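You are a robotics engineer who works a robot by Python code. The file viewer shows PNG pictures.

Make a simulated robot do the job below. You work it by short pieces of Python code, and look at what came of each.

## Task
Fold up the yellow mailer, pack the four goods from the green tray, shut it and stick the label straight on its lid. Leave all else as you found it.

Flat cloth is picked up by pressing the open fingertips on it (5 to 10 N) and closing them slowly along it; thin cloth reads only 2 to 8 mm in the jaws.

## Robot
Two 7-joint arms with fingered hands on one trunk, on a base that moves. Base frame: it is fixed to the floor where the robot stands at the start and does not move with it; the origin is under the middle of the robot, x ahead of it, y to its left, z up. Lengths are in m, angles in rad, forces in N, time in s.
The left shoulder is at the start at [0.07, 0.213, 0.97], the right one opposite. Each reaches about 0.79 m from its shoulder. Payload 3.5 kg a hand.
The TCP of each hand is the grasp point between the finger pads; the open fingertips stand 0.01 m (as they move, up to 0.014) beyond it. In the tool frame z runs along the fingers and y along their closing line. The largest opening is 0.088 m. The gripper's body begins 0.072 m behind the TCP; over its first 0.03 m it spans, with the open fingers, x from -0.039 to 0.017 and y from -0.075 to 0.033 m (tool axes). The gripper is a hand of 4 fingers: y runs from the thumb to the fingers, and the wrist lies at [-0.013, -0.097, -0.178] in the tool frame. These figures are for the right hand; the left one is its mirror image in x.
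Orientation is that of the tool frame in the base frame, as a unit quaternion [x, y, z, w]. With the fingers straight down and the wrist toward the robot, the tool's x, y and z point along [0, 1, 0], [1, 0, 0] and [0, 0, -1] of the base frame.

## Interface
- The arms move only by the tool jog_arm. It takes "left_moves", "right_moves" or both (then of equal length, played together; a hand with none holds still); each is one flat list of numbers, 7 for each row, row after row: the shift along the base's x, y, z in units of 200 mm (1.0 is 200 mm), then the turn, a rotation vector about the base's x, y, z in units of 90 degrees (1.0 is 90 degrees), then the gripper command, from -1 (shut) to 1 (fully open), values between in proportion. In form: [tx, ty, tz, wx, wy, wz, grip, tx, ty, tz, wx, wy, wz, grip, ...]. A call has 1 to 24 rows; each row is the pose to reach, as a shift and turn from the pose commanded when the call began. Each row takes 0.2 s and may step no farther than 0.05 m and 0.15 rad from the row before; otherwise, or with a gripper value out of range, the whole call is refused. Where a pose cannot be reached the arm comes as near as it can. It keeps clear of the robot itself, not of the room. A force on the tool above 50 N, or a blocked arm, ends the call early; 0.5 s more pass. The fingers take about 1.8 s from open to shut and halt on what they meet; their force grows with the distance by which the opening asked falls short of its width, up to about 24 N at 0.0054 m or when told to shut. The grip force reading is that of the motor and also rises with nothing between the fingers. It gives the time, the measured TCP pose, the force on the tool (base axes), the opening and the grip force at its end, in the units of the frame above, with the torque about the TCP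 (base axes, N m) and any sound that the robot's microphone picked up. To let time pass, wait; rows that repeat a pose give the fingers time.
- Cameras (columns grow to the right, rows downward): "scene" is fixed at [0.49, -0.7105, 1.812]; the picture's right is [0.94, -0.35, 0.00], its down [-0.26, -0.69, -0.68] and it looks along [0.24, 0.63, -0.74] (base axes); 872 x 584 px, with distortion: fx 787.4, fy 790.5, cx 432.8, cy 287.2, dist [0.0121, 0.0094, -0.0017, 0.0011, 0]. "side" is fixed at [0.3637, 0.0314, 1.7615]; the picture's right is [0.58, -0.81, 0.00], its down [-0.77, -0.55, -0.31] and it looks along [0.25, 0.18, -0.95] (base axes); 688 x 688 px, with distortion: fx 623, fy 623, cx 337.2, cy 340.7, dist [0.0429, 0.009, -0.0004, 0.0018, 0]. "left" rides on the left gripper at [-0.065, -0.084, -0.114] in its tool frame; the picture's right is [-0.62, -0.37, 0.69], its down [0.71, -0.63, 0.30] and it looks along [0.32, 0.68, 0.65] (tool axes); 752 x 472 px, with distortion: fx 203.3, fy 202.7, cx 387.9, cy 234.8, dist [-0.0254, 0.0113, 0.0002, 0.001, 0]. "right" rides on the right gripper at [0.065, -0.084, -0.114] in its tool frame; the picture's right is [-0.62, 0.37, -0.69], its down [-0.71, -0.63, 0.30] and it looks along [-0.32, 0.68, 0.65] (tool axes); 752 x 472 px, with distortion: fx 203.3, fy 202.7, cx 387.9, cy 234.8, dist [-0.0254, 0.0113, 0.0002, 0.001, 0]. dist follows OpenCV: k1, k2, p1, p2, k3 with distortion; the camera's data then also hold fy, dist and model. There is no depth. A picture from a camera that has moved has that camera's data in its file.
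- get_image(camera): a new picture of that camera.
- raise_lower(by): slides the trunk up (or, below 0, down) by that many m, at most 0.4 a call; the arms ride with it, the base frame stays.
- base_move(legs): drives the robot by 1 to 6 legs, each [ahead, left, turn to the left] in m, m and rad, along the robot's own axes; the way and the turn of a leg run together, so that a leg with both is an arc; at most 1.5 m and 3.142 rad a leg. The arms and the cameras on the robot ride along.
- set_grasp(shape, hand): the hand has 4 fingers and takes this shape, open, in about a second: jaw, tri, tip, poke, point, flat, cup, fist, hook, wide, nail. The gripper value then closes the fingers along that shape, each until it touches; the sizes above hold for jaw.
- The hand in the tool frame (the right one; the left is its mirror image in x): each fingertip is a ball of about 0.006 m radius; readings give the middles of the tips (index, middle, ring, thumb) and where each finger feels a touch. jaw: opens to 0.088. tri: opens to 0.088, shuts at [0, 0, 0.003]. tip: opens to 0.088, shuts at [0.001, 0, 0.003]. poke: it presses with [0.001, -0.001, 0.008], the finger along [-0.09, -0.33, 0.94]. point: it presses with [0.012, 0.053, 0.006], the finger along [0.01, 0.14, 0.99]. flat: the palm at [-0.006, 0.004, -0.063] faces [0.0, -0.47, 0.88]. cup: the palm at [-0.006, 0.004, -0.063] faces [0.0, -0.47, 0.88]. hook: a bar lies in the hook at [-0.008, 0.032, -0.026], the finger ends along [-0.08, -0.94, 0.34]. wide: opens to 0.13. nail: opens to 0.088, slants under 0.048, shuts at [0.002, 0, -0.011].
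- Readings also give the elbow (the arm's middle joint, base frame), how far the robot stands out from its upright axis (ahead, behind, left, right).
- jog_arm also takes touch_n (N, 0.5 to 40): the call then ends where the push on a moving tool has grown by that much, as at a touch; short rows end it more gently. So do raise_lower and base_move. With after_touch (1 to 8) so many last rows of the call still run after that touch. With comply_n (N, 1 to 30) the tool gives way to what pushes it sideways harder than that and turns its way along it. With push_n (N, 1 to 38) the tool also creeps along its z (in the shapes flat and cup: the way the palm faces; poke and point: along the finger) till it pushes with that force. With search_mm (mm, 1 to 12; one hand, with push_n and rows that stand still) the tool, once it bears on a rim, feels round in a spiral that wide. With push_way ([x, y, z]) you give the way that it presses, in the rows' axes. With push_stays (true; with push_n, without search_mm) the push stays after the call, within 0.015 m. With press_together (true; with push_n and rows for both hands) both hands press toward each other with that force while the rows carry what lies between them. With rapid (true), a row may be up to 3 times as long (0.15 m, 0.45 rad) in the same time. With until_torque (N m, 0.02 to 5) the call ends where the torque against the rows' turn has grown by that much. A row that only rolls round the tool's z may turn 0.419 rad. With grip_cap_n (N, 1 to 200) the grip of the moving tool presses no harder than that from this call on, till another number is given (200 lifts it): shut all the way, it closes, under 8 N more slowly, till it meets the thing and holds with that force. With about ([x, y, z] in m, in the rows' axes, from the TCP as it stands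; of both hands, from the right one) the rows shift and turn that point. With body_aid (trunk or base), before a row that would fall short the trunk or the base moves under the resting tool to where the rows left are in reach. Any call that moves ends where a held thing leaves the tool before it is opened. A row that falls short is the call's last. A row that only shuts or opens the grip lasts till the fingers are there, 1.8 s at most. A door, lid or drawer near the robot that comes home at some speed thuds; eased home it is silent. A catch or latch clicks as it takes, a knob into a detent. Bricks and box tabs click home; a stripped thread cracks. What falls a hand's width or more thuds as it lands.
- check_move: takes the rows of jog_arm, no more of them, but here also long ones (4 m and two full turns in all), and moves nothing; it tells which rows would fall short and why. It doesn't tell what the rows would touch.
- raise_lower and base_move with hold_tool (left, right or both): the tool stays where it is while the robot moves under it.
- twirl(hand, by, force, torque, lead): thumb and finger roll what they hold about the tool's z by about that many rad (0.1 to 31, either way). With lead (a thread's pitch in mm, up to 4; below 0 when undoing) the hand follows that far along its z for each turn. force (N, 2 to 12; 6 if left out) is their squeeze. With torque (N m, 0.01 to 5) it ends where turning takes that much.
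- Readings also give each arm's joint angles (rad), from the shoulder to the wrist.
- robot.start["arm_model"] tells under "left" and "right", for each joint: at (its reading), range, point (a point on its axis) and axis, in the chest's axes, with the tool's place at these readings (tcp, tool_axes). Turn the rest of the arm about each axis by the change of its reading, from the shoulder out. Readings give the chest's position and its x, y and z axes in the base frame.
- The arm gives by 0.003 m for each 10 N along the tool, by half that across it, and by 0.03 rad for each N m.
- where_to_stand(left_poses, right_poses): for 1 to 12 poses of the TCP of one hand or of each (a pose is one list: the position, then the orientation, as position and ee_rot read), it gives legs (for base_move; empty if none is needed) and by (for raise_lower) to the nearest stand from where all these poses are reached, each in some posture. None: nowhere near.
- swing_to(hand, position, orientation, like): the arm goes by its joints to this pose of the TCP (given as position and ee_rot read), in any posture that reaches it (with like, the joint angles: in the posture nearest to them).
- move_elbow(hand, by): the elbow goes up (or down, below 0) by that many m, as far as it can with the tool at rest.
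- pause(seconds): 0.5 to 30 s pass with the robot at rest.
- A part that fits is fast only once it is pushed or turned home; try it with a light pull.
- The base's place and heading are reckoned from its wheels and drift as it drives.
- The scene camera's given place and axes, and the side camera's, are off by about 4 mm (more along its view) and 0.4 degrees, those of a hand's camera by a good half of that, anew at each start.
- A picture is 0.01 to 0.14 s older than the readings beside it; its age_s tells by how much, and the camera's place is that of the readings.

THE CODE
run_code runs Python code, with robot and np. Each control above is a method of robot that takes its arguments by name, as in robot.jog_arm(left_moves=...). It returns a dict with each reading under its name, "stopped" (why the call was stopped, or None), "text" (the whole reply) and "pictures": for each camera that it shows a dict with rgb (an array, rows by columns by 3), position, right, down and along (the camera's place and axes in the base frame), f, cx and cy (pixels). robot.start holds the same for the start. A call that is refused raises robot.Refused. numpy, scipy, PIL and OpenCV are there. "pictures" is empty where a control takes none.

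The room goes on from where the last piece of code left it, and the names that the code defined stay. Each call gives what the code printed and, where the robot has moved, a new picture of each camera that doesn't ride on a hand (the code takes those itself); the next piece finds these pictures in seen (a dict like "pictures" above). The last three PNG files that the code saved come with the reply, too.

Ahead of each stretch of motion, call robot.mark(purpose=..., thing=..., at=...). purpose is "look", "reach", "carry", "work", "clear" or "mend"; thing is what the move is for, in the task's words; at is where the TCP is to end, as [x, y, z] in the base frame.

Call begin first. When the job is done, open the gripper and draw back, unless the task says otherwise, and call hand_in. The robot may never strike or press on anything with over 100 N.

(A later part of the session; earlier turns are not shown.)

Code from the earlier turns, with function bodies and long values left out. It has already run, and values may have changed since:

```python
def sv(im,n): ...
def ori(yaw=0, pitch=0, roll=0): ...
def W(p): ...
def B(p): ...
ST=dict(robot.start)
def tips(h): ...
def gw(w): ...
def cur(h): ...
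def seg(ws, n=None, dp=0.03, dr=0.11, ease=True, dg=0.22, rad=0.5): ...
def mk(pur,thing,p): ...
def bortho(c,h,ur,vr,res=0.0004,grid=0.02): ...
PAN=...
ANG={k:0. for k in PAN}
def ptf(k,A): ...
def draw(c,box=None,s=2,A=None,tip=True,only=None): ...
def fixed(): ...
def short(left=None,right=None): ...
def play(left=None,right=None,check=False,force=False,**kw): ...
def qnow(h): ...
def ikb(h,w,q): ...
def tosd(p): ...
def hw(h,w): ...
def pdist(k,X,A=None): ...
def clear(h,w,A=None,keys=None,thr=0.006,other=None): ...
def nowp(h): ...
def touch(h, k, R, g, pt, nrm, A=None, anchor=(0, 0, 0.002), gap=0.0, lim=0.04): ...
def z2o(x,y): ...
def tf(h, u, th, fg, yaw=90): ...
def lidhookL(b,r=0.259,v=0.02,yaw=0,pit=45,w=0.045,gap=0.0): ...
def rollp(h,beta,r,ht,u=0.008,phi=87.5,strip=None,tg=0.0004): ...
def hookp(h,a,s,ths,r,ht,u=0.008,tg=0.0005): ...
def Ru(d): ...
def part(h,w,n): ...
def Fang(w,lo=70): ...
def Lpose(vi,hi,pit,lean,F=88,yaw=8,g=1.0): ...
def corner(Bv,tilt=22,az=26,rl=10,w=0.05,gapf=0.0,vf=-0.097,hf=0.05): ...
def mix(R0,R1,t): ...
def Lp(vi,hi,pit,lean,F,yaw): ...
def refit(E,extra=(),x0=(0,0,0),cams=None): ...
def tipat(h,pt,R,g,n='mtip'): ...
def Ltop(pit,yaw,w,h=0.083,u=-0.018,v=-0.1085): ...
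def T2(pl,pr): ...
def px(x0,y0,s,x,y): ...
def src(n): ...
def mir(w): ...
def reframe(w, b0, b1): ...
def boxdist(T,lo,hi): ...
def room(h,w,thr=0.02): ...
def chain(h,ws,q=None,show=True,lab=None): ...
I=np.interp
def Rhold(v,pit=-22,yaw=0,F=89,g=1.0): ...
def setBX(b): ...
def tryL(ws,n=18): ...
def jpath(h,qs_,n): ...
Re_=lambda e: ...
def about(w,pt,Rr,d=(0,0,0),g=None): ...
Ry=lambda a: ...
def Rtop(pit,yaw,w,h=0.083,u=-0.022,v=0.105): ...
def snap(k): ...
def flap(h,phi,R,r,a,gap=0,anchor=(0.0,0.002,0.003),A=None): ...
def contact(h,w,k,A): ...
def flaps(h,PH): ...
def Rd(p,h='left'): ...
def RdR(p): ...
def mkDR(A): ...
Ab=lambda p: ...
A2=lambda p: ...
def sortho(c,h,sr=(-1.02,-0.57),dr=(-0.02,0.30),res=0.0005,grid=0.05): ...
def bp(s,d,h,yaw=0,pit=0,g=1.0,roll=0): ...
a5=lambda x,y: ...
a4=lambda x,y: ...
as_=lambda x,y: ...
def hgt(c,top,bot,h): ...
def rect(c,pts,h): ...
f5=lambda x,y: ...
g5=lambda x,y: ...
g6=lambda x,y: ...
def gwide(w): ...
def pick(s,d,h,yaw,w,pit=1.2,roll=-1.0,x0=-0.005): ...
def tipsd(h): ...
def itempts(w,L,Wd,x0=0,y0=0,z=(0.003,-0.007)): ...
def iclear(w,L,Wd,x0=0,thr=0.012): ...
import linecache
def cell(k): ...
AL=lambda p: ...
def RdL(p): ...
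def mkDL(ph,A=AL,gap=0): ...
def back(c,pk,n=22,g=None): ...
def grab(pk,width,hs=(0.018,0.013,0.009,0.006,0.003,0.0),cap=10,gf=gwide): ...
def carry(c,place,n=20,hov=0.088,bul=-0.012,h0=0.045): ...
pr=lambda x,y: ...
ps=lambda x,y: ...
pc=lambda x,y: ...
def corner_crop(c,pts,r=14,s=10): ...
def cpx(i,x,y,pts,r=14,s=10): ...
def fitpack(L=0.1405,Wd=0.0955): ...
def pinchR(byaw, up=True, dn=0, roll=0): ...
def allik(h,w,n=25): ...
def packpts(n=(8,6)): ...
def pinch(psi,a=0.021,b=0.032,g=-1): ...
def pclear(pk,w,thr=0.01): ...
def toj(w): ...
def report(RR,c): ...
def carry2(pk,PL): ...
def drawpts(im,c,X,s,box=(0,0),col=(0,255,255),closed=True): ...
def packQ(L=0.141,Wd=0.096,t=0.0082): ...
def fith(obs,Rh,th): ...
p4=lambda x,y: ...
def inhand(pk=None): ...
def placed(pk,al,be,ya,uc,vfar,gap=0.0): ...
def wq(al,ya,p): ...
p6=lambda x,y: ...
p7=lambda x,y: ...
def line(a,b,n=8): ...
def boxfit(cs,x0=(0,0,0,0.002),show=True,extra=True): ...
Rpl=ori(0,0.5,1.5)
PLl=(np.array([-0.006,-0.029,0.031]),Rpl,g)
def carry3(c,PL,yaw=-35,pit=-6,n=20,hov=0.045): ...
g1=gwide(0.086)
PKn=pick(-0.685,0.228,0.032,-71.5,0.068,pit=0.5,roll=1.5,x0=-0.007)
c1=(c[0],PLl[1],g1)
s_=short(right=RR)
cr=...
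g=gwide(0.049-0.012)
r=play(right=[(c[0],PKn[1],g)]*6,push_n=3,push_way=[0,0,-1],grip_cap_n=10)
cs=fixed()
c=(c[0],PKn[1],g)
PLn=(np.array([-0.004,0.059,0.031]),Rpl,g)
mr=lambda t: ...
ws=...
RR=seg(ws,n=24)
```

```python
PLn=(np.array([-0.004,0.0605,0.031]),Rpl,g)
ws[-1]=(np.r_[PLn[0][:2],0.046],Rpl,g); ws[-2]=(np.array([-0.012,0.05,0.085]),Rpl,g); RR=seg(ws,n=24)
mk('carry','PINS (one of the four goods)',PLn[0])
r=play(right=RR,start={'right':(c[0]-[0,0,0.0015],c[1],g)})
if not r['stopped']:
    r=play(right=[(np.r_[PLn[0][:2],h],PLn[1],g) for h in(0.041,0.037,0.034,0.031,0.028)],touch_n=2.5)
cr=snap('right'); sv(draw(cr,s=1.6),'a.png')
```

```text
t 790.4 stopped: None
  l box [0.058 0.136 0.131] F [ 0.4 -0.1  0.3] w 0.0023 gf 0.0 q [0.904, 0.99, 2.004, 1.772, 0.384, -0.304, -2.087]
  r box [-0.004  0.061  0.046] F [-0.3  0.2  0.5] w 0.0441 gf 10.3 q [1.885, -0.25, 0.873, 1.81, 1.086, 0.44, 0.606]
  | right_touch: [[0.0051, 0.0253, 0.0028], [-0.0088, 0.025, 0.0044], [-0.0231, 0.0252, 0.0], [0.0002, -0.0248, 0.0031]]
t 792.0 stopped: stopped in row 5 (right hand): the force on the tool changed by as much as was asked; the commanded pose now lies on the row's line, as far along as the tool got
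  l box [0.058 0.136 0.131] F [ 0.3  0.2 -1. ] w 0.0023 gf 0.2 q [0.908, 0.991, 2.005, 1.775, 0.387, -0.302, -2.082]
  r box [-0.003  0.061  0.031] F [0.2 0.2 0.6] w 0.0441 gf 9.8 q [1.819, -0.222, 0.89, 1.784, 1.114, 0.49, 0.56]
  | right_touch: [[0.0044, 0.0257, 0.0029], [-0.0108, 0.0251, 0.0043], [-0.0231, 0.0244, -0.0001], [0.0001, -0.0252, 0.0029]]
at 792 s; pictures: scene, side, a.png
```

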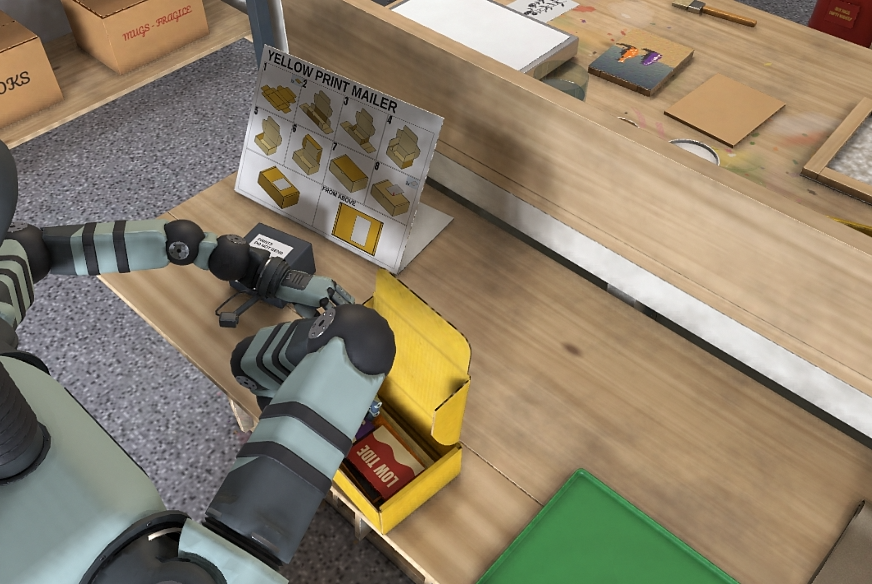

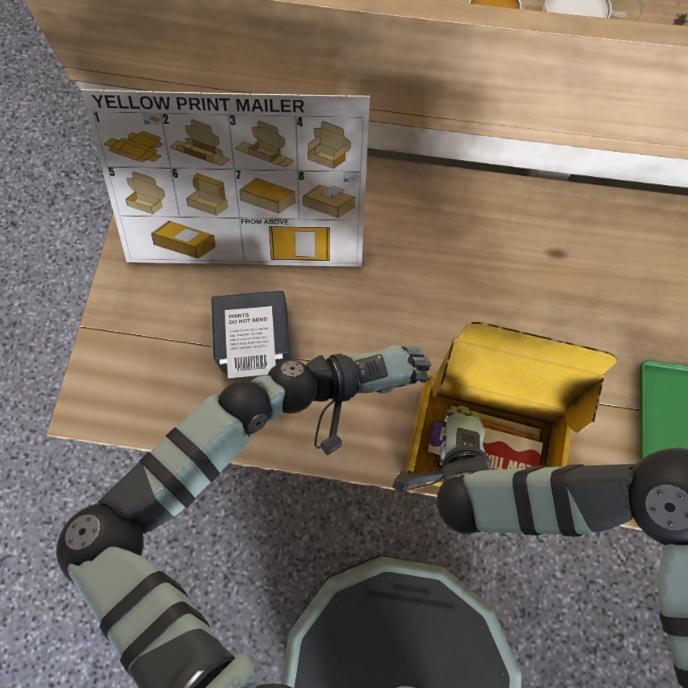

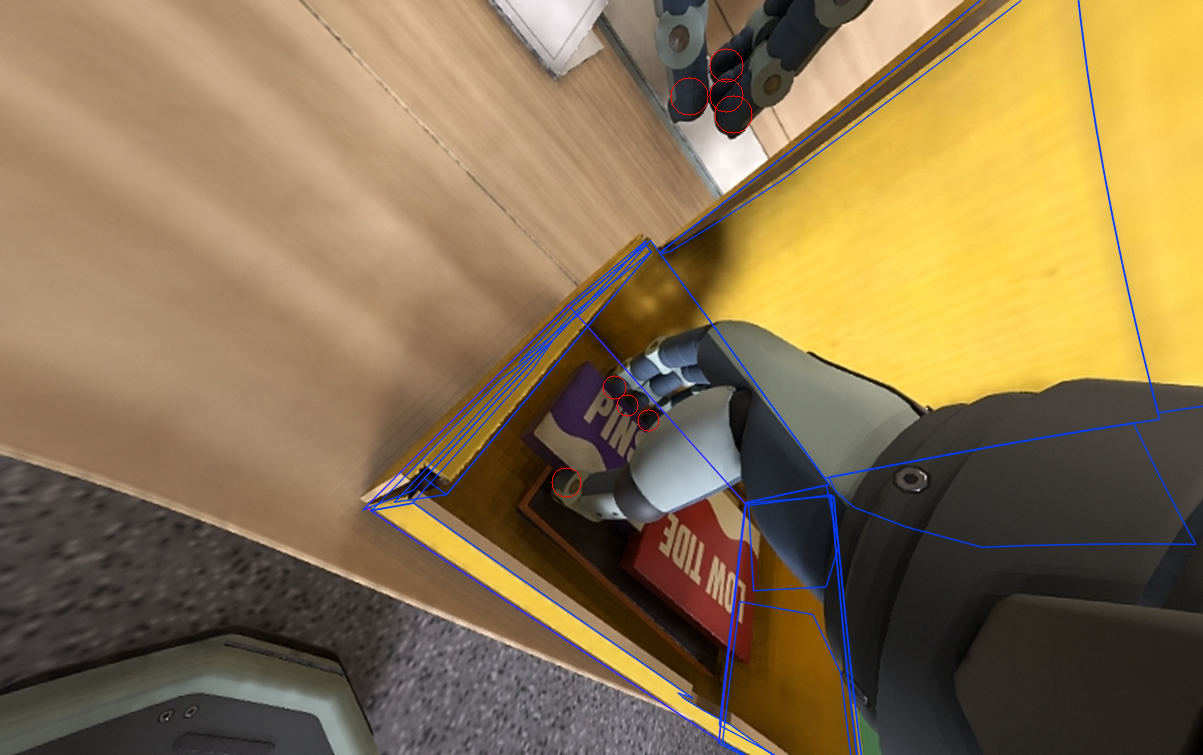

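```python
for n in ['lidpush','tf','contact','pdist']: src(n); print()
ks=[k for k in linecache.cache if k.startswith('code')]
hit=[k for k in ks if 'lidpush(' in cell(k) or ' tf(' in cell(k) or '=tf(' in cell(k)]; print(hit)
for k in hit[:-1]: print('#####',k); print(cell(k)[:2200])
print({k:(v[0],v[1],v[2]) for k,v in PAN.items() if k in('B','lid','tuck','F','dL')})
```

```text
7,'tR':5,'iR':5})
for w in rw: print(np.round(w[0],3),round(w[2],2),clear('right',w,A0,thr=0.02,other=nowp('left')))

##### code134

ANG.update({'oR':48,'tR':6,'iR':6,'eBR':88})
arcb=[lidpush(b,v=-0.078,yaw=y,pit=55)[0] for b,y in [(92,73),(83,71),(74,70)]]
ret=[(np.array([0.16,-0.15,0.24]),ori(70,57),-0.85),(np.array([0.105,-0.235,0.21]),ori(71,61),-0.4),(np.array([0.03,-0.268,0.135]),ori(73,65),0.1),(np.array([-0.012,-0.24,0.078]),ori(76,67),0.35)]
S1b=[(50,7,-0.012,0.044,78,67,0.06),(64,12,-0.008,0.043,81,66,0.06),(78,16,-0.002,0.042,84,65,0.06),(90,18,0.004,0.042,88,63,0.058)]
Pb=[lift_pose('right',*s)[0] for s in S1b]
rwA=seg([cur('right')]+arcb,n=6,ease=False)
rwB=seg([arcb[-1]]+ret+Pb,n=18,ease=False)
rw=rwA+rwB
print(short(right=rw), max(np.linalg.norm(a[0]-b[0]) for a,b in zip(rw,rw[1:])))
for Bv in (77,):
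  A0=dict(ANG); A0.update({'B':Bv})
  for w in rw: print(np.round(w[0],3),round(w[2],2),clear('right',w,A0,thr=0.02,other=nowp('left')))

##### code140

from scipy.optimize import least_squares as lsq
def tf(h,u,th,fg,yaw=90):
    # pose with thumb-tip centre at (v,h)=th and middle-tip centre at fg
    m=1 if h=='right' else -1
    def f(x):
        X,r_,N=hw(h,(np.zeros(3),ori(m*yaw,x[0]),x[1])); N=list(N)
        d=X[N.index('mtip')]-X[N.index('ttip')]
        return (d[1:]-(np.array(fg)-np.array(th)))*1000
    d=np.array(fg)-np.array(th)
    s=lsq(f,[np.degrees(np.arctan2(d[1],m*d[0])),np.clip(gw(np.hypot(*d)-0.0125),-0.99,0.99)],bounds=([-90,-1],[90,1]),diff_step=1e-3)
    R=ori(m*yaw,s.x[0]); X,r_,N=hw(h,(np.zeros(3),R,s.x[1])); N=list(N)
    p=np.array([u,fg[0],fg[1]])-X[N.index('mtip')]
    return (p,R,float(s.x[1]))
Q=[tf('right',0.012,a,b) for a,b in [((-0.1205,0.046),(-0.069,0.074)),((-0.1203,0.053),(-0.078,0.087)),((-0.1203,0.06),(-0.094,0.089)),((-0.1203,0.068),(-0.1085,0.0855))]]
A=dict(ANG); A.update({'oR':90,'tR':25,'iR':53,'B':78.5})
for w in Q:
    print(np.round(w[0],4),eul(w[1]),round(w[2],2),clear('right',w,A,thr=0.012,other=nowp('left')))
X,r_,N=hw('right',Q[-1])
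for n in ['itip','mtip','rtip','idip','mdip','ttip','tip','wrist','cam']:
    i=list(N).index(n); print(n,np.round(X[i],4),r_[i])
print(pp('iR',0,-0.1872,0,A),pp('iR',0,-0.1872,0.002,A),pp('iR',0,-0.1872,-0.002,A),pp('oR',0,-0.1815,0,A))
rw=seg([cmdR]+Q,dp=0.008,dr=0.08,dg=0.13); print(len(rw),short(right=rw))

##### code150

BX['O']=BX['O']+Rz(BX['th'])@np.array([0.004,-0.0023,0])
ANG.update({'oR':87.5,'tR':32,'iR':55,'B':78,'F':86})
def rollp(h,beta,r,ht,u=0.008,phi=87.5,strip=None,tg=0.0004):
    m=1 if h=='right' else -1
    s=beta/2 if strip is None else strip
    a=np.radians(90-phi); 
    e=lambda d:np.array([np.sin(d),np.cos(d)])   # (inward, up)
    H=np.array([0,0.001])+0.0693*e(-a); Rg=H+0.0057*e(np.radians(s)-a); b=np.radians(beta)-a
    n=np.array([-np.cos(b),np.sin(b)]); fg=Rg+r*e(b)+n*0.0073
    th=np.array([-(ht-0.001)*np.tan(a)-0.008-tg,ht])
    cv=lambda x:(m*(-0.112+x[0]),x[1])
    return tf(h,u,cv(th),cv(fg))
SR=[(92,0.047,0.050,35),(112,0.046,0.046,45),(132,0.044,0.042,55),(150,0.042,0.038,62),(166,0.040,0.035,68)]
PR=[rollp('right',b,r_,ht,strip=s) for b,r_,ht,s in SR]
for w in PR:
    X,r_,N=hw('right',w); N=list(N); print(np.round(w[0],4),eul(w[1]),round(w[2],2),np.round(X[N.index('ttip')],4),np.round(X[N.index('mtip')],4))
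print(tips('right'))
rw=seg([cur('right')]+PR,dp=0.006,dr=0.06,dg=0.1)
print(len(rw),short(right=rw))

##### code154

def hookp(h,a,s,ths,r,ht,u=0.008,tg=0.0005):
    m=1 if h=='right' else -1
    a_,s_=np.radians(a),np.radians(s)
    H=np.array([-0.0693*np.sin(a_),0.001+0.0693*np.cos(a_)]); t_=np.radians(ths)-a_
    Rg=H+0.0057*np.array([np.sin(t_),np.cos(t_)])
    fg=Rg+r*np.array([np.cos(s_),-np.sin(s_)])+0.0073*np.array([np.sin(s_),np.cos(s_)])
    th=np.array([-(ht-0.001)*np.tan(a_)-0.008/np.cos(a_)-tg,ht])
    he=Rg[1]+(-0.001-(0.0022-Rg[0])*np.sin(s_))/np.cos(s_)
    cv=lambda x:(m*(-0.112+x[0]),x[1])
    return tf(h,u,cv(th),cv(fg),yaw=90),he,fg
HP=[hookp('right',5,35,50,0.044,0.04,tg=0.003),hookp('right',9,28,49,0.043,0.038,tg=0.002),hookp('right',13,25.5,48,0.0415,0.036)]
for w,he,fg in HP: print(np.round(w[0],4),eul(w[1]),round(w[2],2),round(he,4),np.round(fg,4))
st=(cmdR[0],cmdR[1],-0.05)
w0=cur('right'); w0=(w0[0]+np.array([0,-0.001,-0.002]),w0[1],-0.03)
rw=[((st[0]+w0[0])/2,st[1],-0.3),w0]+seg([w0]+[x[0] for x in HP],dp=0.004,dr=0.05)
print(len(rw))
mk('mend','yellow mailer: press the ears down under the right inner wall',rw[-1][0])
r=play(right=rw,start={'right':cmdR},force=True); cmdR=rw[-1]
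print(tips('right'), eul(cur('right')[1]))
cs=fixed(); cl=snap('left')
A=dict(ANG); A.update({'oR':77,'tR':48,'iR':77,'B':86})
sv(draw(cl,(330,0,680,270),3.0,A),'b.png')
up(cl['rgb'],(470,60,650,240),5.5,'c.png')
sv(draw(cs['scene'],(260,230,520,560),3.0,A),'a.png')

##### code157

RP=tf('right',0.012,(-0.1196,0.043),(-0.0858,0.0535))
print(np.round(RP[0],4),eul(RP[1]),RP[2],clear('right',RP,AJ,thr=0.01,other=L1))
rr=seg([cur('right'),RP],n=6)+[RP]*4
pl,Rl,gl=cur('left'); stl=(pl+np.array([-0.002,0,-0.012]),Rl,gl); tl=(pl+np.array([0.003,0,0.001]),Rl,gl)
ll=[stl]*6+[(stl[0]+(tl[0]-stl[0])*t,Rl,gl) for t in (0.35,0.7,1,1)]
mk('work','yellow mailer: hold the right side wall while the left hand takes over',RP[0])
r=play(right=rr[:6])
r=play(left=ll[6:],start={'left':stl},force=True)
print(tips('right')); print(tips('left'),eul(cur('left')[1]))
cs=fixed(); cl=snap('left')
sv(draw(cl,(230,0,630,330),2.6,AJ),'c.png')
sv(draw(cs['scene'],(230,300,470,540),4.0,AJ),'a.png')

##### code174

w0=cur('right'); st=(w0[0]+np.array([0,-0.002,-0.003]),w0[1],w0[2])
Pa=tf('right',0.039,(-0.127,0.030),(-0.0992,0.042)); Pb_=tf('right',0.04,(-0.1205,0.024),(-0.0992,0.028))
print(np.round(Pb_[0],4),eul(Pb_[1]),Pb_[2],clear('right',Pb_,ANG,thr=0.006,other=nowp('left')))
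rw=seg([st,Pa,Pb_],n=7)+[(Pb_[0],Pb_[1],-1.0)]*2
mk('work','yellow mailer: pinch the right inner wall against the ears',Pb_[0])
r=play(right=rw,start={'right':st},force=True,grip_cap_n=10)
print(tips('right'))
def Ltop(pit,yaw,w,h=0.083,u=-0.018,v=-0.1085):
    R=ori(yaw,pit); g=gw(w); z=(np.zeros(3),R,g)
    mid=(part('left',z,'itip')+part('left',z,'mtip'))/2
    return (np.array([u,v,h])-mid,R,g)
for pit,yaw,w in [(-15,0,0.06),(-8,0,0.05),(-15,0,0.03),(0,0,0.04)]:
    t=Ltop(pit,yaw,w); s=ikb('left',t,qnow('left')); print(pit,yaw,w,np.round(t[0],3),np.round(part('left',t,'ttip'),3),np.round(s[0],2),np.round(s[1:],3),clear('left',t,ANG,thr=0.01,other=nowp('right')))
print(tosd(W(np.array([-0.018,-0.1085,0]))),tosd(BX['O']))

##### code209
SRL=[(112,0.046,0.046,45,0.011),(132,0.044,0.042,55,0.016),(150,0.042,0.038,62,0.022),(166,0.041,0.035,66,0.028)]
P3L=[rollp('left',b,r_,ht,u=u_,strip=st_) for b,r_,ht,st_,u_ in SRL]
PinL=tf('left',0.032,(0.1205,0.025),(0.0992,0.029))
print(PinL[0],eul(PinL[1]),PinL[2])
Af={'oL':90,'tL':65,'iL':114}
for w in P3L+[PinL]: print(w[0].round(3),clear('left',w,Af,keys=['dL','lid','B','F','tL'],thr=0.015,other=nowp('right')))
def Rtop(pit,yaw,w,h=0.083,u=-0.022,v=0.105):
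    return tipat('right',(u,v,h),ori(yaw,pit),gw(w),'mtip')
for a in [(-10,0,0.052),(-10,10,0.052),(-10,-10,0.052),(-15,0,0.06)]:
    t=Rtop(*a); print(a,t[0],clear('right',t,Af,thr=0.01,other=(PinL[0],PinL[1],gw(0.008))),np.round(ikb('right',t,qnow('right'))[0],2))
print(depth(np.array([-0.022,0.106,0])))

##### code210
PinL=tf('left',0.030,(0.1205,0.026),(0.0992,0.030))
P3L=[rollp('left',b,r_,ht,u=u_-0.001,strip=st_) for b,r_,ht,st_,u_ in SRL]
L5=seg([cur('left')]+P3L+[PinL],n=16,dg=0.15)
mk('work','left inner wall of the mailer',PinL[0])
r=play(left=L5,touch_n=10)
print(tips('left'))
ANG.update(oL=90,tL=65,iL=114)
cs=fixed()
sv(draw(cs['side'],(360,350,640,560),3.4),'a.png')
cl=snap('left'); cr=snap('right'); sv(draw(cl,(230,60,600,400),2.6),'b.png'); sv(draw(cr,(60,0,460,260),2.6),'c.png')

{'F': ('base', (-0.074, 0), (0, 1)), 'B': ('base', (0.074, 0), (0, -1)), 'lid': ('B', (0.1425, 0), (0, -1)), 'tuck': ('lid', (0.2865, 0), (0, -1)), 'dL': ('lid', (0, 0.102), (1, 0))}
at 792 s; pictures: none, as the robot has not moved
```

```python
ANG.update(dL=88,dR=92)
def Al(lam,B_=None):
    b=I(lam,[-5.5,3,55,85],[82,90.5,90.5,84]) if B_ is None else B_
    return {'B':float(b),'lid':float(lam+90-b)}
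def lidp(lam,R,a,v,gap=0.0,A=None,h='left',g=-0.95):
    A=A or Al(lam); Rr,t=ptf('lid',{**ANG,**A}); pt=Rr@np.array([0.1425+a,v,0])+t
    return touch(h,'lid',R,g,pt,-Rr[:,2],A,(0,0,0.003),gap,lim=0.06)
def who(h,w,k,A):
    X,r_,N=hw(h,w); d=pdist(k,X,A)-r_; i=np.argsort(d)[:3]; return [(N[j],round(d[j]*1000,1)) for j in i]
cR=cur('right'); Rj=(cR[0],cR[1],gw(0.049))
for yaw,pit,v in((-80,35,0.05),(-88,35,0.04),(-88,45,0.04),(-95,40,0.04)):
    print(yaw,pit,v)
    for lam in(-5,10,22,45,70,88):
        w=lidp(lam,ori(yaw,pit),I(lam,[0,22,88],[0.128,0.116,0.085]),v); s=ikb('left',w,qnow('left'))
        print('  ',lam,w[0].round(3),who('left',w,'lid',Al(lam)),clear('left',w,Al(lam),keys=['tuck','dL','B','tL'],thr=0.01,other=Rj if lam<25 else None),np.round(s[0],1),np.round(s[1:],3))
for lam in(15,20,25,30): print(lam,clear('right',Rj,Al(lam),keys=['lid','tuck','dL','dR'],thr=0.03))
```

```text
-80 35 0.05
   -5 [0.113 0.052 0.197] [('tmcp', np.float64(0.0)), ('tmet', np.float64(2.2)), ('tpr', np.float64(4.3))] ['tuck:palm -11', 'dL:tmcp 4'] [ 1.5  0.6  1.4  1.3  0.2 -0.7 -1.8] [0. 0.]
   10 [0.067 0.052 0.195] [('tmcp', np.float64(0.0)), ('tmet', np.float64(2.2)), ('tpr', np.float64(2.5))] ['tuck:tmet -2', 'dL:tmcp 3'] [ 1.5  0.7  1.4  1.6  0.2 -0.6 -1.8] [0. 0.]
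   22 [0.041 0.052 0.184] [('tmcp', np.float64(-0.0)), ('tip', np.float64(0.8)), ('tpr', np.float64(1.1))] ['tuck:tmet 2', 'dL:tmcp 3'] [ 1.5  0.8  1.4  1.7  0.2 -0.5 -1.9] [0. 0.]
   45 [0.007 0.052 0.154] [('ttip', np.float64(-0.0)), ('tip', np.float64(1.3)), ('itip', np.float64(4.1))] ['dL:tmcp 8'] [ 1.4  0.9  1.4  1.8  0.2 -0.5 -1.9] [0. 0.]
   70 [-0.007  0.052  0.115] [('ttip', np.float64(-0.0)), ('tip', np.float64(3.3)), ('itip', np.float64(6.9))] [] [ 1.3  0.9  1.4  1.8  0.1 -0.4 -2. ] [0. 0.]
   88 [-0.004  0.052  0.086] [('ttip', np.float64(-0.0)), ('tip', np.float64(4.2)), ('itip', np.float64(8.2))] [] [ 1.3  0.8  1.3  1.7  0.1 -0.5 -2.1] [0. 0.]
-88 35 0.04
   -5 [0.108 0.042 0.198] [('idip', np.float64(-0.0)), ('tmcp', np.float64(0.8)), ('itip', np.float64(1.6))] ['tuck:palm -13'] [ 1.6  0.5  1.4  1.2  0.2 -0.9 -1.9] [0. 0.]
   10 [0.063 0.042 0.195] [('itip', np.float64(-0.0)), ('idip', np.float64(1.3)), ('tmcp', np.float64(1.9))] ['tuck:tmet 1'] [ 1.5  0.7  1.4  1.5  0.2 -0.8 -1.9] [0. 0.]
   22 [0.039 0.042 0.183] [('itip', np.float64(-0.0)), ('ttip', np.float64(0.7)), ('tip', np.float64(1.3))] ['tuck:tmet 6'] [ 1.5  0.7  1.4  1.6  0.2 -0.7 -1.9] [0. 0.]
   45 [0.007 0.042 0.154] [('ttip', np.float64(-0.0)), ('tip', np.float64(2.5)), ('itip', np.float64(2.9))] [] [ 1.5  0.8  1.4  1.7  0.2 -0.6 -2. ] [0. 0.]
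   70 [-0.007  0.042  0.114] [('ttip', np.float64(-0.0)), ('tip', np.float64(3.9)), ('itip', np.float64(6.3))] [] [ 1.4  0.8  1.3  1.7  0.2 -0.6 -2. ] [0. 0.]
   88 [-0.003  0.042  0.086] [('ttip', np.float64(-0.0)), ('tip', np.float64(4.3)), ('itip', np.float64(8.1))] [] [ 1.3  0.7  1.3  1.6  0.1 -0.6 -2.1] [0. 0.]
-88 45 0.04
   -5 [0.111 0.042 0.197] [('tmet', np.float64(0.1)), ('idip', np.float64(2.4)), ('tmcp', np.float64(4.0))] ['tuck:palm -9', 'dL:tmet 6'] [ 1.4  0.5  1.4  1.1  0.1 -1.  -1.8] [0. 0.]
   10 [0.064 0.042 0.194] [('tmet', np.float64(0.0)), ('itip', np.float64(0.9)), ('tmcp', np.float64(1.2))] ['tuck:tmet -0', 'dL:tmet 4'] [ 1.4  0.7  1.4  1.4  0.1 -0.8 -1.9] [0. 0.]
   22 [0.039 0.042 0.183] [('tip', np.float64(-0.0)), ('ttip', np.float64(0.2)), ('itip', np.float64(0.2))] ['tuck:tmet 4', 'dL:tmet 5'] [ 1.4  0.7  1.4  1.5  0.  -0.8 -1.9] [0. 0.]
   45 [0.007 0.042 0.154] [('ttip', np.float64(0.0)), ('tip', np.float64(1.0)), ('tpr', np.float64(3.6))] [] [ 1.3  0.8  1.4  1.7  0.  -0.7 -2. ] [0. 0.]
   70 [-0.006  0.042  0.115] [('ttip', np.float64(0.0)), ('tip', np.float64(1.9)), ('tpr', np.float64(5.6))] [] [ 1.3  0.8  1.3  1.6 -0.  -0.7 -2. ] [0. 0.]
   88 [-0.003  0.042  0.087] [('ttip', np.float64(0.0)), ('tip', np.float64(2.2)), ('tpr', np.float64(6.3))] [] [ 1.2  0.7  1.3  1.6 -0.1 -0.8 -2.1] [0. 0.]
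-95 40 0.04
   -5 [0.109 0.042 0.197] [('idip', np.float64(-0.0)), ('itip', np.float64(1.7)), ('imid', np.float64(4.5))] ['tuck:palm -7'] [ 1.5  0.4  1.3  1.   0.1 -1.1 -1.9] [0. 0.]
   10 [0.064 0.042 0.194] [('itip', np.float64(-0.0)), ('idip', np.float64(1.3)), ('ttip', np.float64(3.7))] ['tuck:idip 2'] [ 1.5  0.6  1.4  1.3  0.2 -1.  -1.9] [0. 0.]
   22 [0.04  0.042 0.183] [('itip', np.float64(-0.0)), ('ttip', np.float64(1.6)), ('tip', np.float64(3.2))] ['tuck:idip 8'] [ 1.5  0.7  1.4  1.4  0.2 -0.9 -1.9] [0. 0.]
   45 [0.007 0.042 0.154] [('ttip', np.float64(-0.0)), ('itip', np.float64(2.6)), ('tip', np.float64(2.8))] [] [ 1.4  0.7  1.3  1.6  0.1 -0.8 -2. ] [0. 0.]
   70 [-0.006  0.042  0.115] [('ttip', np.float64(-0.0)), ('tip', np.float64(3.4)), ('itip', np.float64(6.8))] [] [ 1.4  0.7  1.3  1.6  0.1 -0.8 -2.1] [0. 0.]
   88 [-0.003  0.042  0.086] [('ttip', np.float64(0.0)), ('tip', np.float64(3.3)), ('tpr', np.float64(8.7))] [] [ 1.3  0.7  1.2  1.5  0.  -0.8 -2.1] [0. 0.]
15 ['lid:mpip 27', 'dL:palm 26', 'bench:ttip 22']
20 ['lid:mpip 27', 'dL:palm 26', 'bench:ttip 22']
25 ['lid:mmcp 25', 'dL:palm 26', 'bench:ttip 22']
30 ['lid:palm 21', 'dL:palm 26', 'bench:ttip 22']
at 792 s; pictures: none, as the robot has not moved
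```

```python
for yaw,pit,tl,v,a in((-85,35,16,0.05,0.122),(-85,45,18,0.055,0.122),(-90,45,14,0.055,0.118),(-80,40,24,0.055,0.122)):
    print(yaw,pit,tl,v)
    for lam in(-5,10,25):
        R=Ry(I(lam,[-5,45],[tl,0]))@ori(yaw,pit)
        w=lidp(lam,R,I(lam,[0,22,88],[a,a-0.012,0.085]),v); s=ikb('left',w,qnow('left'))
        print('  ',lam,w[0].round(3),[(n,float(d)) for n,d in who('left',w,'lid',Al(lam))],clear('left',w,Al(lam),keys=['tuck','dL','B','tL'],thr=0.015,other=Rj),np.round(s[0],1),np.round(s[1:],3))
```

```text
-85 35 16 0.05
   -5 [0.105 0.052 0.192] [('tmcp', -0.0), ('itip', 0.5), ('tip', 1.2)] ['tuck:tmet -1', 'dL:tmcp 3'] [ 1.5  0.5  1.4  1.1  0.4 -1.  -1.7] [0. 0.]
   10 [0.063 0.052 0.188] [('itip', 0.0), ('tip', 0.1), ('ttip', 0.2)] ['tuck:tmet 3', 'dL:tmcp 4'] [ 1.5  0.6  1.4  1.4  0.3 -0.8 -1.8] [0. 0.]
   25 [0.037 0.052 0.175] [('ttip', 0.0), ('tip', 0.9), ('itip', 1.4)] ['tuck:tmet 10', 'dL:tmcp 6'] [ 1.5  0.7  1.4  1.6  0.3 -0.7 -1.8] [0. 0.]
-85 45 18 0.055
   -5 [0.107 0.057 0.191] [('tmcp', -0.0), ('tmet', 0.6), ('tpr', 1.7)] ['tuck:tmet 3', 'dL:tmcp 0'] [ 1.4  0.5  1.5  1.1  0.2 -1.  -1.7] [0. 0.]
   10 [0.065 0.057 0.188] [('tmcp', -0.0), ('tip', 0.5), ('tpr', 1.0)] ['tuck:tmet 6', 'dL:tmcp 0'] [ 1.4  0.7  1.5  1.4  0.1 -0.9 -1.7] [0. 0.]
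   25 [0.038 0.057 0.175] [('tip', -0.0), ('ttip', 0.2), ('tmcp', 0.9)] ['tuck:tmet 12', 'dL:tmcp 1'] [ 1.4  0.8  1.4  1.6  0.1 -0.8 -1.8] [0. 0.]
-90 45 14 0.055
   -5 [0.105 0.057 0.187] [('itip', 0.0), ('idip', 1.1), ('tmcp', 2.0)] ['tuck:palm 2', 'dL:tmcp 2'] [ 1.4  0.5  1.5  1.   0.2 -1.2 -1.8] [0. 0.]
   10 [0.064 0.057 0.184] [('itip', -0.0), ('ttip', 0.7), ('tip', 0.8)] ['tuck:imid 8', 'dL:tmcp 2'] [ 1.4  0.6  1.5  1.3  0.1 -1.  -1.8] [0. 0.]
   25 [0.039 0.057 0.171] [('ttip', 0.0), ('tip', 0.6), ('itip', 1.3)] ['dL:tmcp 3'] [ 1.4  0.7  1.4  1.5  0.1 -0.9 -1.9] [0. 0.]
-80 40 24 0.055
   -5 [0.108 0.057 0.191] [('tmcp', 0.0), ('tpr', 1.9), ('tmet', 2.1)] ['tuck:tmet 3', 'dL:tmcp 0'] [ 1.5  0.5  1.5  1.1  0.4 -0.9 -1.6] [0. 0.]
   10 [0.066 0.057 0.189] [('tmcp', -0.0), ('tip', 0.8), ('tpr', 1.1)] ['tuck:tmet 4', 'dL:tmcp 0'] [ 1.4  0.7  1.5  1.5  0.3 -0.8 -1.6] [0. 0.]
   25 [0.038 0.057 0.175] [('tip', 0.0), ('ttip', 0.3), ('tmcp', 0.8)] ['tuck:tmet 8', 'dL:tmcp 1'] [ 1.4  0.8  1.4  1.6  0.2 -0.6 -1.8] [0. 0.]
at 792 s; pictures: none, as the robot has not moved
```

```python
def RL(lam): return Ry(I(lam,[-5,55],[25,0]))@ori(-89,I(lam,[0,88],[36,30]))
def aL(lam): return I(lam,[-5,22,88],[0.120,0.108,0.078])
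def vL(lam): return I(lam,[22,88],[0.052,0.035])
LP={lam:lidp(lam,RL(lam),aL(lam),vL(lam)) for lam in(-5.5,0,6,12,18,24,32,42,52,62,72,80,86)}
for lam,w in LP.items(): print(lam,w[0].round(3),[(n,float(d)) for n,d in who('left',w,'lid',Al(lam))],clear('left',w,Al(lam),keys=['tuck','dL','B','tL'],thr=0.01))
cL=cur('left'); s0=lidp(-5.5,RL(-5.5),aL(-5.5),vL(-5.5),gap=0.006)
wsL=[cL,(np.array([0.085,0.15,0.15]),mix(cL[1],s0[1],0.35),-0.95),(np.array([0.125,0.125,0.175]),mix(cL[1],s0[1],0.75),-0.95),(s0[0]+[0.012,0.015,0],s0[1],-0.95),s0]
LL=seg(wsL,n=12)
for i,w in enumerate(LL): print(i,w[0].round(3),clear('left',w,thr=0.015),room('left',w))
print(short(left=LL+list(LP.values())[:12]))
# right hand postures at the tuck
for yaw,pit,w_ in((65,57,0.002),(45,40,0.002),(45,25,0.07),(30,25,0.07),(60,30,0.06),(90,10,0.002)):
    o=[]
    for u,h in((-0.108,0.078),(-0.098,0.045),(-0.065,0.09)):
        w=tipat('right',(u,-0.005,h),ori(yaw,pit),gw(w_),'mtip'); s=ikb('right',w,qnow('right'))
        o.append((round(float(s[0][3]),2),round(float(s[1]),3),'ok' if not short(right=[w]) else 'no'))
    print(yaw,pit,w_,o)
```

```text
-5.5 [0.107 0.054 0.189] [('itip', -0.0), ('ttip', 1.2), ('tip', 1.7)] ['tuck:idip 6', 'dL:tmcp 5']
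0 [0.088 0.054 0.189] [('itip', -0.0), ('ttip', 0.7), ('tip', 1.5)] ['tuck:idip 7', 'dL:tmcp 6']
6 [0.072 0.054 0.187] [('itip', -0.0), ('ttip', 0.1), ('tip', 1.3)] ['tuck:tmet 9', 'dL:tmcp 6']
12 [0.06  0.054 0.184] [('ttip', 0.0), ('itip', 0.4), ('tip', 1.5)] ['dL:tmcp 7']
18 [0.05  0.054 0.179] [('ttip', -0.0), ('itip', 0.9), ('tip', 1.8)] ['dL:tmcp 8']
24 [0.04  0.053 0.174] [('ttip', -0.0), ('itip', 1.4), ('tip', 2.1)] ['dL:tmcp 9']
32 [0.028 0.051 0.165] [('ttip', 0.0), ('itip', 2.0), ('tip', 2.5)] []
42 [0.015 0.048 0.152] [('ttip', 0.0), ('itip', 2.8), ('tip', 3.1)] []
52 [0.006 0.046 0.138] [('ttip', -0.0), ('itip', 3.5), ('tip', 3.6)] []
62 [0.001 0.043 0.124] [('ttip', -0.0), ('tip', 4.2), ('itip', 4.5)] []
72 [0.    0.041 0.109] [('ttip', -0.0), ('tip', 4.7), ('itip', 5.6)] []
80 [0.001 0.039 0.097] [('ttip', -0.0), ('tip', 5.1), ('itip', 6.4)] []
86 [0.003 0.037 0.088] [('ttip', -0.0), ('tip', 5.3), ('itip', 6.9)] []
0 [0.062 0.138 0.134] [] []
1 [0.068 0.141 0.138] [] []
2 [0.076 0.145 0.144] [] []
3 [0.085 0.147 0.15 ] [] []
4 [0.096 0.143 0.157] [] []
5 [0.109 0.135 0.165] [] []
6 [0.12  0.126 0.173] [] []
7 [0.125 0.11  0.179] [] []
8 [0.125 0.091 0.183] [] []
9 [0.123 0.075 0.187] [] []
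10 [0.119 0.062 0.189] ['lid:itip 13'] []
11 [0.112 0.054 0.189] ['lid:itip 6', 'tuck:idip 11', 'dL:tmcp 11'] []
None
65 57 0.002 [(2.25, 0.074, 'no'), (2.06, 0.085, 'no'), (2.15, 0.107, 'no')]
45 40 0.002 [(2.43, 0.032, 'no'), (2.3, 0.005, 'no'), (2.37, 0.0, 'no')]
45 25 0.07 [(2.51, 0.008, 'no'), (2.41, 0.0, 'no'), (2.49, 0.0, 'ok')]
30 25 0.07 [(2.44, 0.05, 'no'), (2.41, 0.0, 'no'), (2.44, 0.086, 'no')]
60 30 0.06 [(2.45, 0.051, 'no'), (2.32, 0.058, 'no'), (2.38, 0.061, 'ok')]
90 10 0.002 [(2.3, 0.0, 'ok'), (2.19, 0.0, 'ok'), (2.17, 0.0, 'ok')]
at 792 s; pictures: scene, side
```

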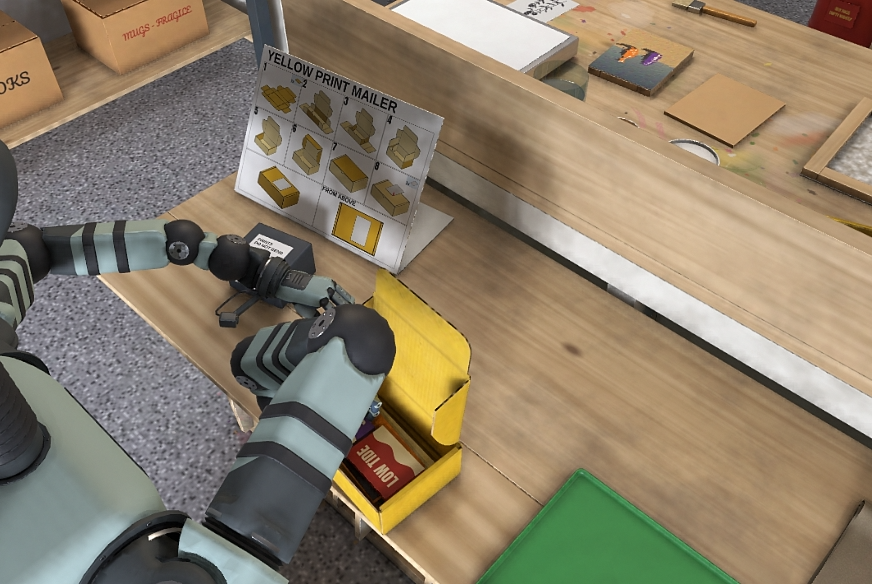

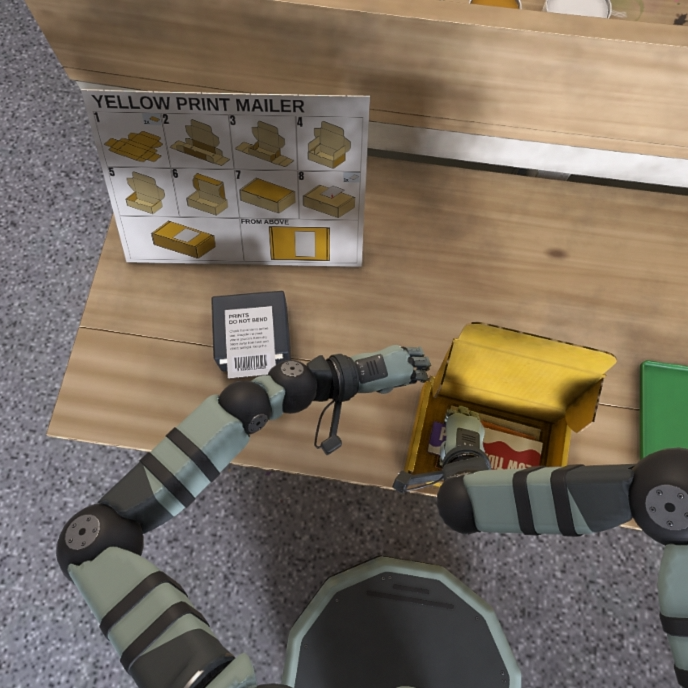

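```python
print(B(np.array(ST['chest position'])),B(np.array(ST['right_elbow'])) if 'right_elbow' in ST else ST.keys())
for yaw,pit,w_ in((65,57,0.002),(65,30,0.002),(65,10,0.002),(50,10,0.06),(35,15,0.07),(20,10,0.07),(0,0,0.07),(0,10,0.002)):
    w=tipat('right',(-0.108,-0.005,0.078),ori(yaw,pit),gw(w_),'mtip')
    print(yaw,pit,w_,[np.round(q,1).tolist() for q in allik('right',w,10)][:3],(short(right=[w]) or 'ok')[:230])
```

```text
[-0.441 -0.013  0.376] [-0.083 -0.105  0.43 ]
65 57 0.002 [] right hand would fall short: row 1 (row 1: joint 6 at its end (1 is at the shoulder); short by 0.04 m and 0.419 rad; another posture of the arm reaches the last pose; with body_aid the robot looks for a place from which the rows a
65 30 0.002 [[1.4, 0.9, 0.6, 2.4, -0.7, 0.4, -2.3], [0.6, 1.1, 1.6, 2.4, -0.1, 0.4, -2.3]] right hand would fall short: row 1 (row 1: the arm can't take that pose from this posture; short by 0.067 m and 0.576 rad; another posture of the arm reaches the last pose; with body_aid the robot looks for a place from which the 
65 10 0.002 [[1.9, 0.6, 0.6, 2.5, -0.1, 0.7, -1.5], [1.1, 0.9, 1.6, 2.5, 0.6, 0.7, -1.6]] ok
50 10 0.06 [] right hand would fall short: row 1 (row 1: joint 4 at its end (1 is at the shoulder); short by 0.024 m and 0.122 rad; the last pose is in reach with the trunk moved by 0.05 m; with body_aid the robot looks for a place from which t
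35 15 0.07 [] right hand would fall short: row 1 (row 1: joint 2, 5 at its end (1 is at the shoulder); short by 0.055 m and 0.209 rad; the last pose is in reach with the trunk moved by 0.05 m; with body_aid the robot looks for a place from whic
20 10 0.07 [] right hand would fall short: row 1 (row 1: the arm would meet the robot's body; short by 0.059 m and 0.122 rad; the last pose is in reach with the trunk moved by 0.05 m; with body_aid the robot looks for a place from which the row
0 0 0.07 [] right hand would fall short: row 1 (row 1: the arm would meet the robot's body; short by 0.027 m and 0.0 rad; the last pose is in reach with the trunk moved by 0.05 m; with body_aid the robot looks for a place from which the rows 
0 10 0.002 [] right hand would fall short: row 1 (row 1: the arm would meet the robot's body; short by 0.051 m and 0.052 rad; the last pose is in reach with the trunk moved by 0.05 m; with body_aid the robot looks for a place from which the row
at 792 s; pictures: scene, side
```

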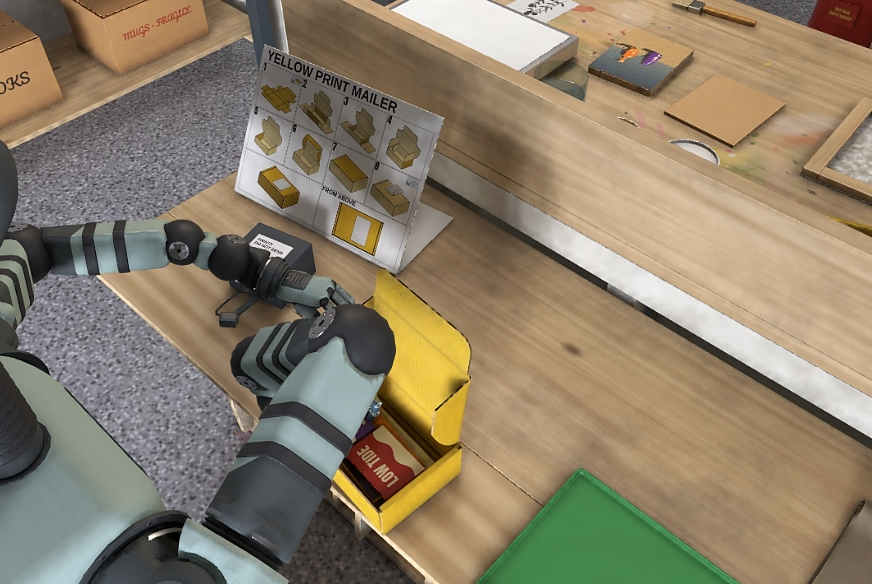

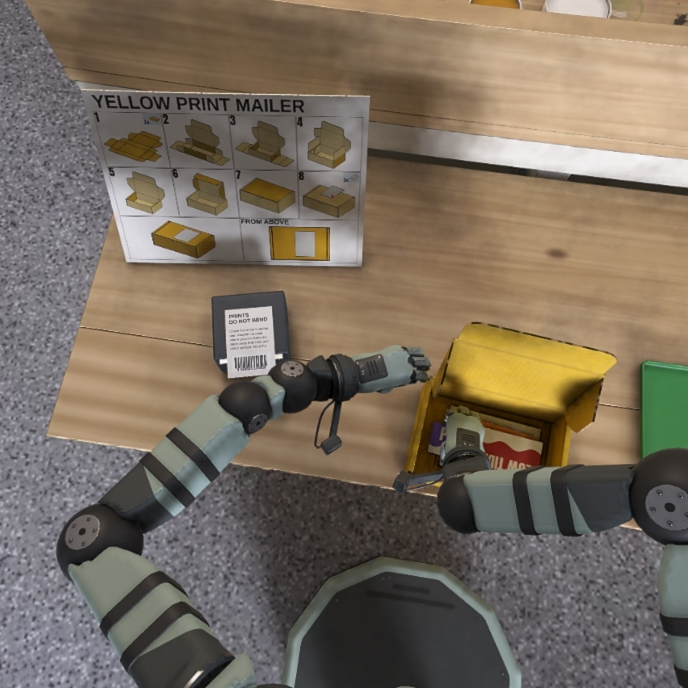

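```python
c=cur('right')
mk('reach','lid of the mailer',s0[0])
r=play(right=[(c[0],c[1],c[2])]*4,push_n=11,push_way=[0,0,-1],push_stays=True,show=False)
r=play(left=LL)
cs=fixed(); cl=snap('left'); sv(draw(cl,s=1.6),'a.png')
```

```text
t 796.5 stopped: None
  l box [0.111 0.053 0.19 ] F [-0.1 -0.2 -0.5] w 0.0023 gf 0.0 q [1.496, 0.23, 1.454, 0.597, 0.785, -1.314, -2.016]
  r box [-0.003  0.06   0.031] F [-0.7  0.7 12.4] w 0.0442 gf 9.9 q [1.813, -0.225, 0.887, 1.775, 1.11, 0.494, 0.559]
  | right_still pressing with: 11
  | right_touch: [[0.005, 0.0255, 0.003], [-0.0118, 0.0259, 0.0068], [-0.0226, 0.0237, 0.0004], [0.0009, -0.0276, 0.0056]]
at 797 s; pictures: scene, side, a.png
```

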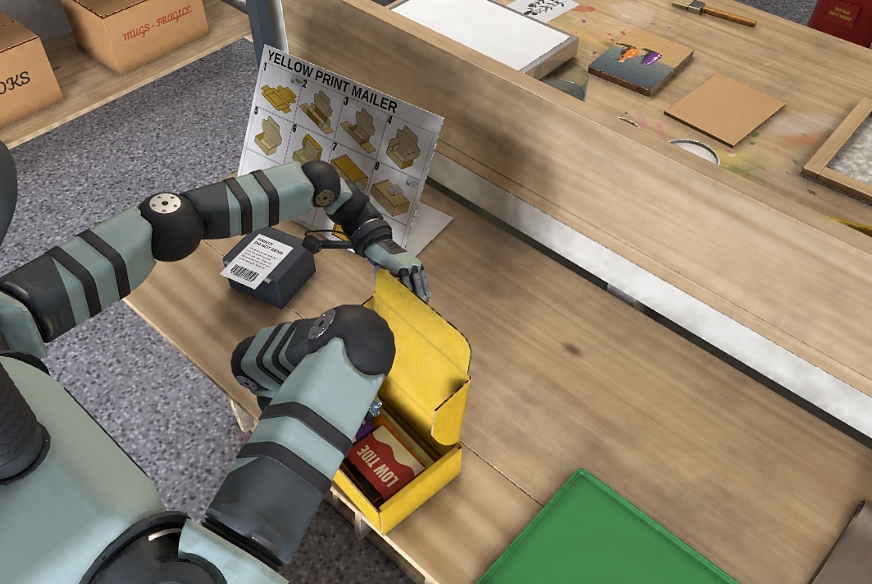

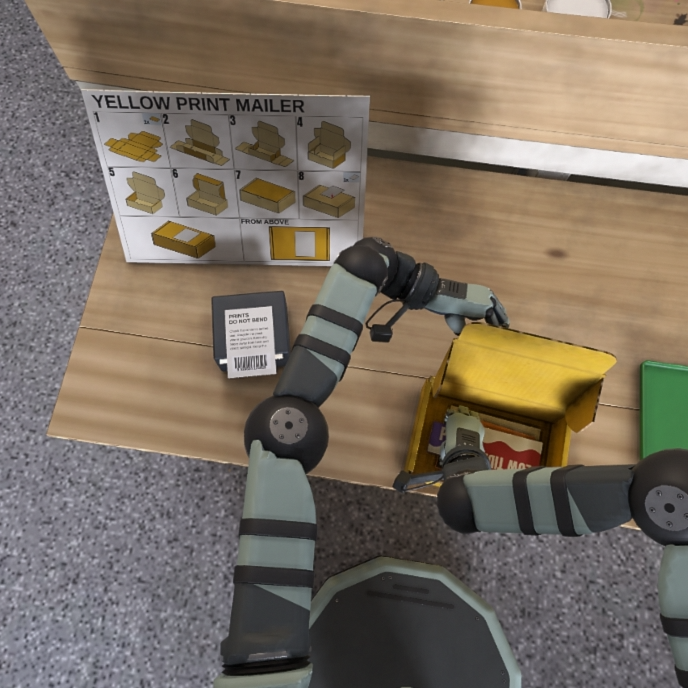

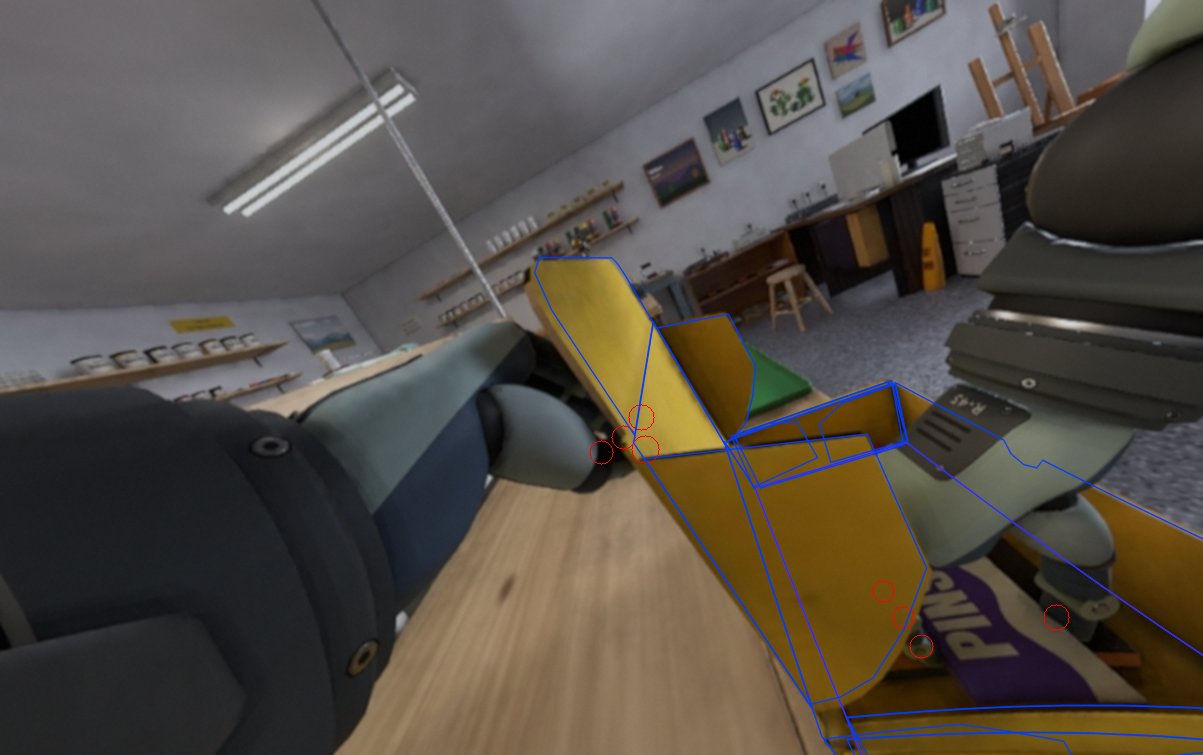

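```python
LP[22]=lidp(22,RL(22),aL(22),vL(22))
L1=seg([cur('left')]+[LP[k] for k in(-5.5,0,6,12,18,22)],n=12)
mk('work','lid of the mailer',LP[22][0])
r=play(left=L1,touch_n=8)
cs=fixed(); cl=snap('left'); sv(draw(cl,s=1.6,A=Al(22)),'a.png'); sv(np.hstack([draw(cs['side'],(380,300,640,560),3,A=Al(22)),draw(cs['scene'],(260,240,500,540),2.6,A=Al(22))]),'b.png')
```

```text
t 800.0 stopped: None
  l box [0.043 0.054 0.177] F [1.7 1.1 1.3] w 0.0023 gf 0.2 q [1.26, 0.597, 1.901, 1.332, 0.911, -0.761, -2.131]
  r box [-0.003  0.06   0.031] F [-0.  -1.5 11.1] w 0.0441 gf 10.3 q [1.815, -0.227, 0.887, 1.775, 1.112, 0.492, 0.559]
  | right_still pressing with: 11
  | right_touch: [[0.0045, 0.025, 0.0026], [-0.0109, 0.0262, 0.0067], [-0.0232, 0.024, 0.0002], [0.0006, -0.0278, 0.0054]]
at 800 s; pictures: scene, side, a.png, b.png
```

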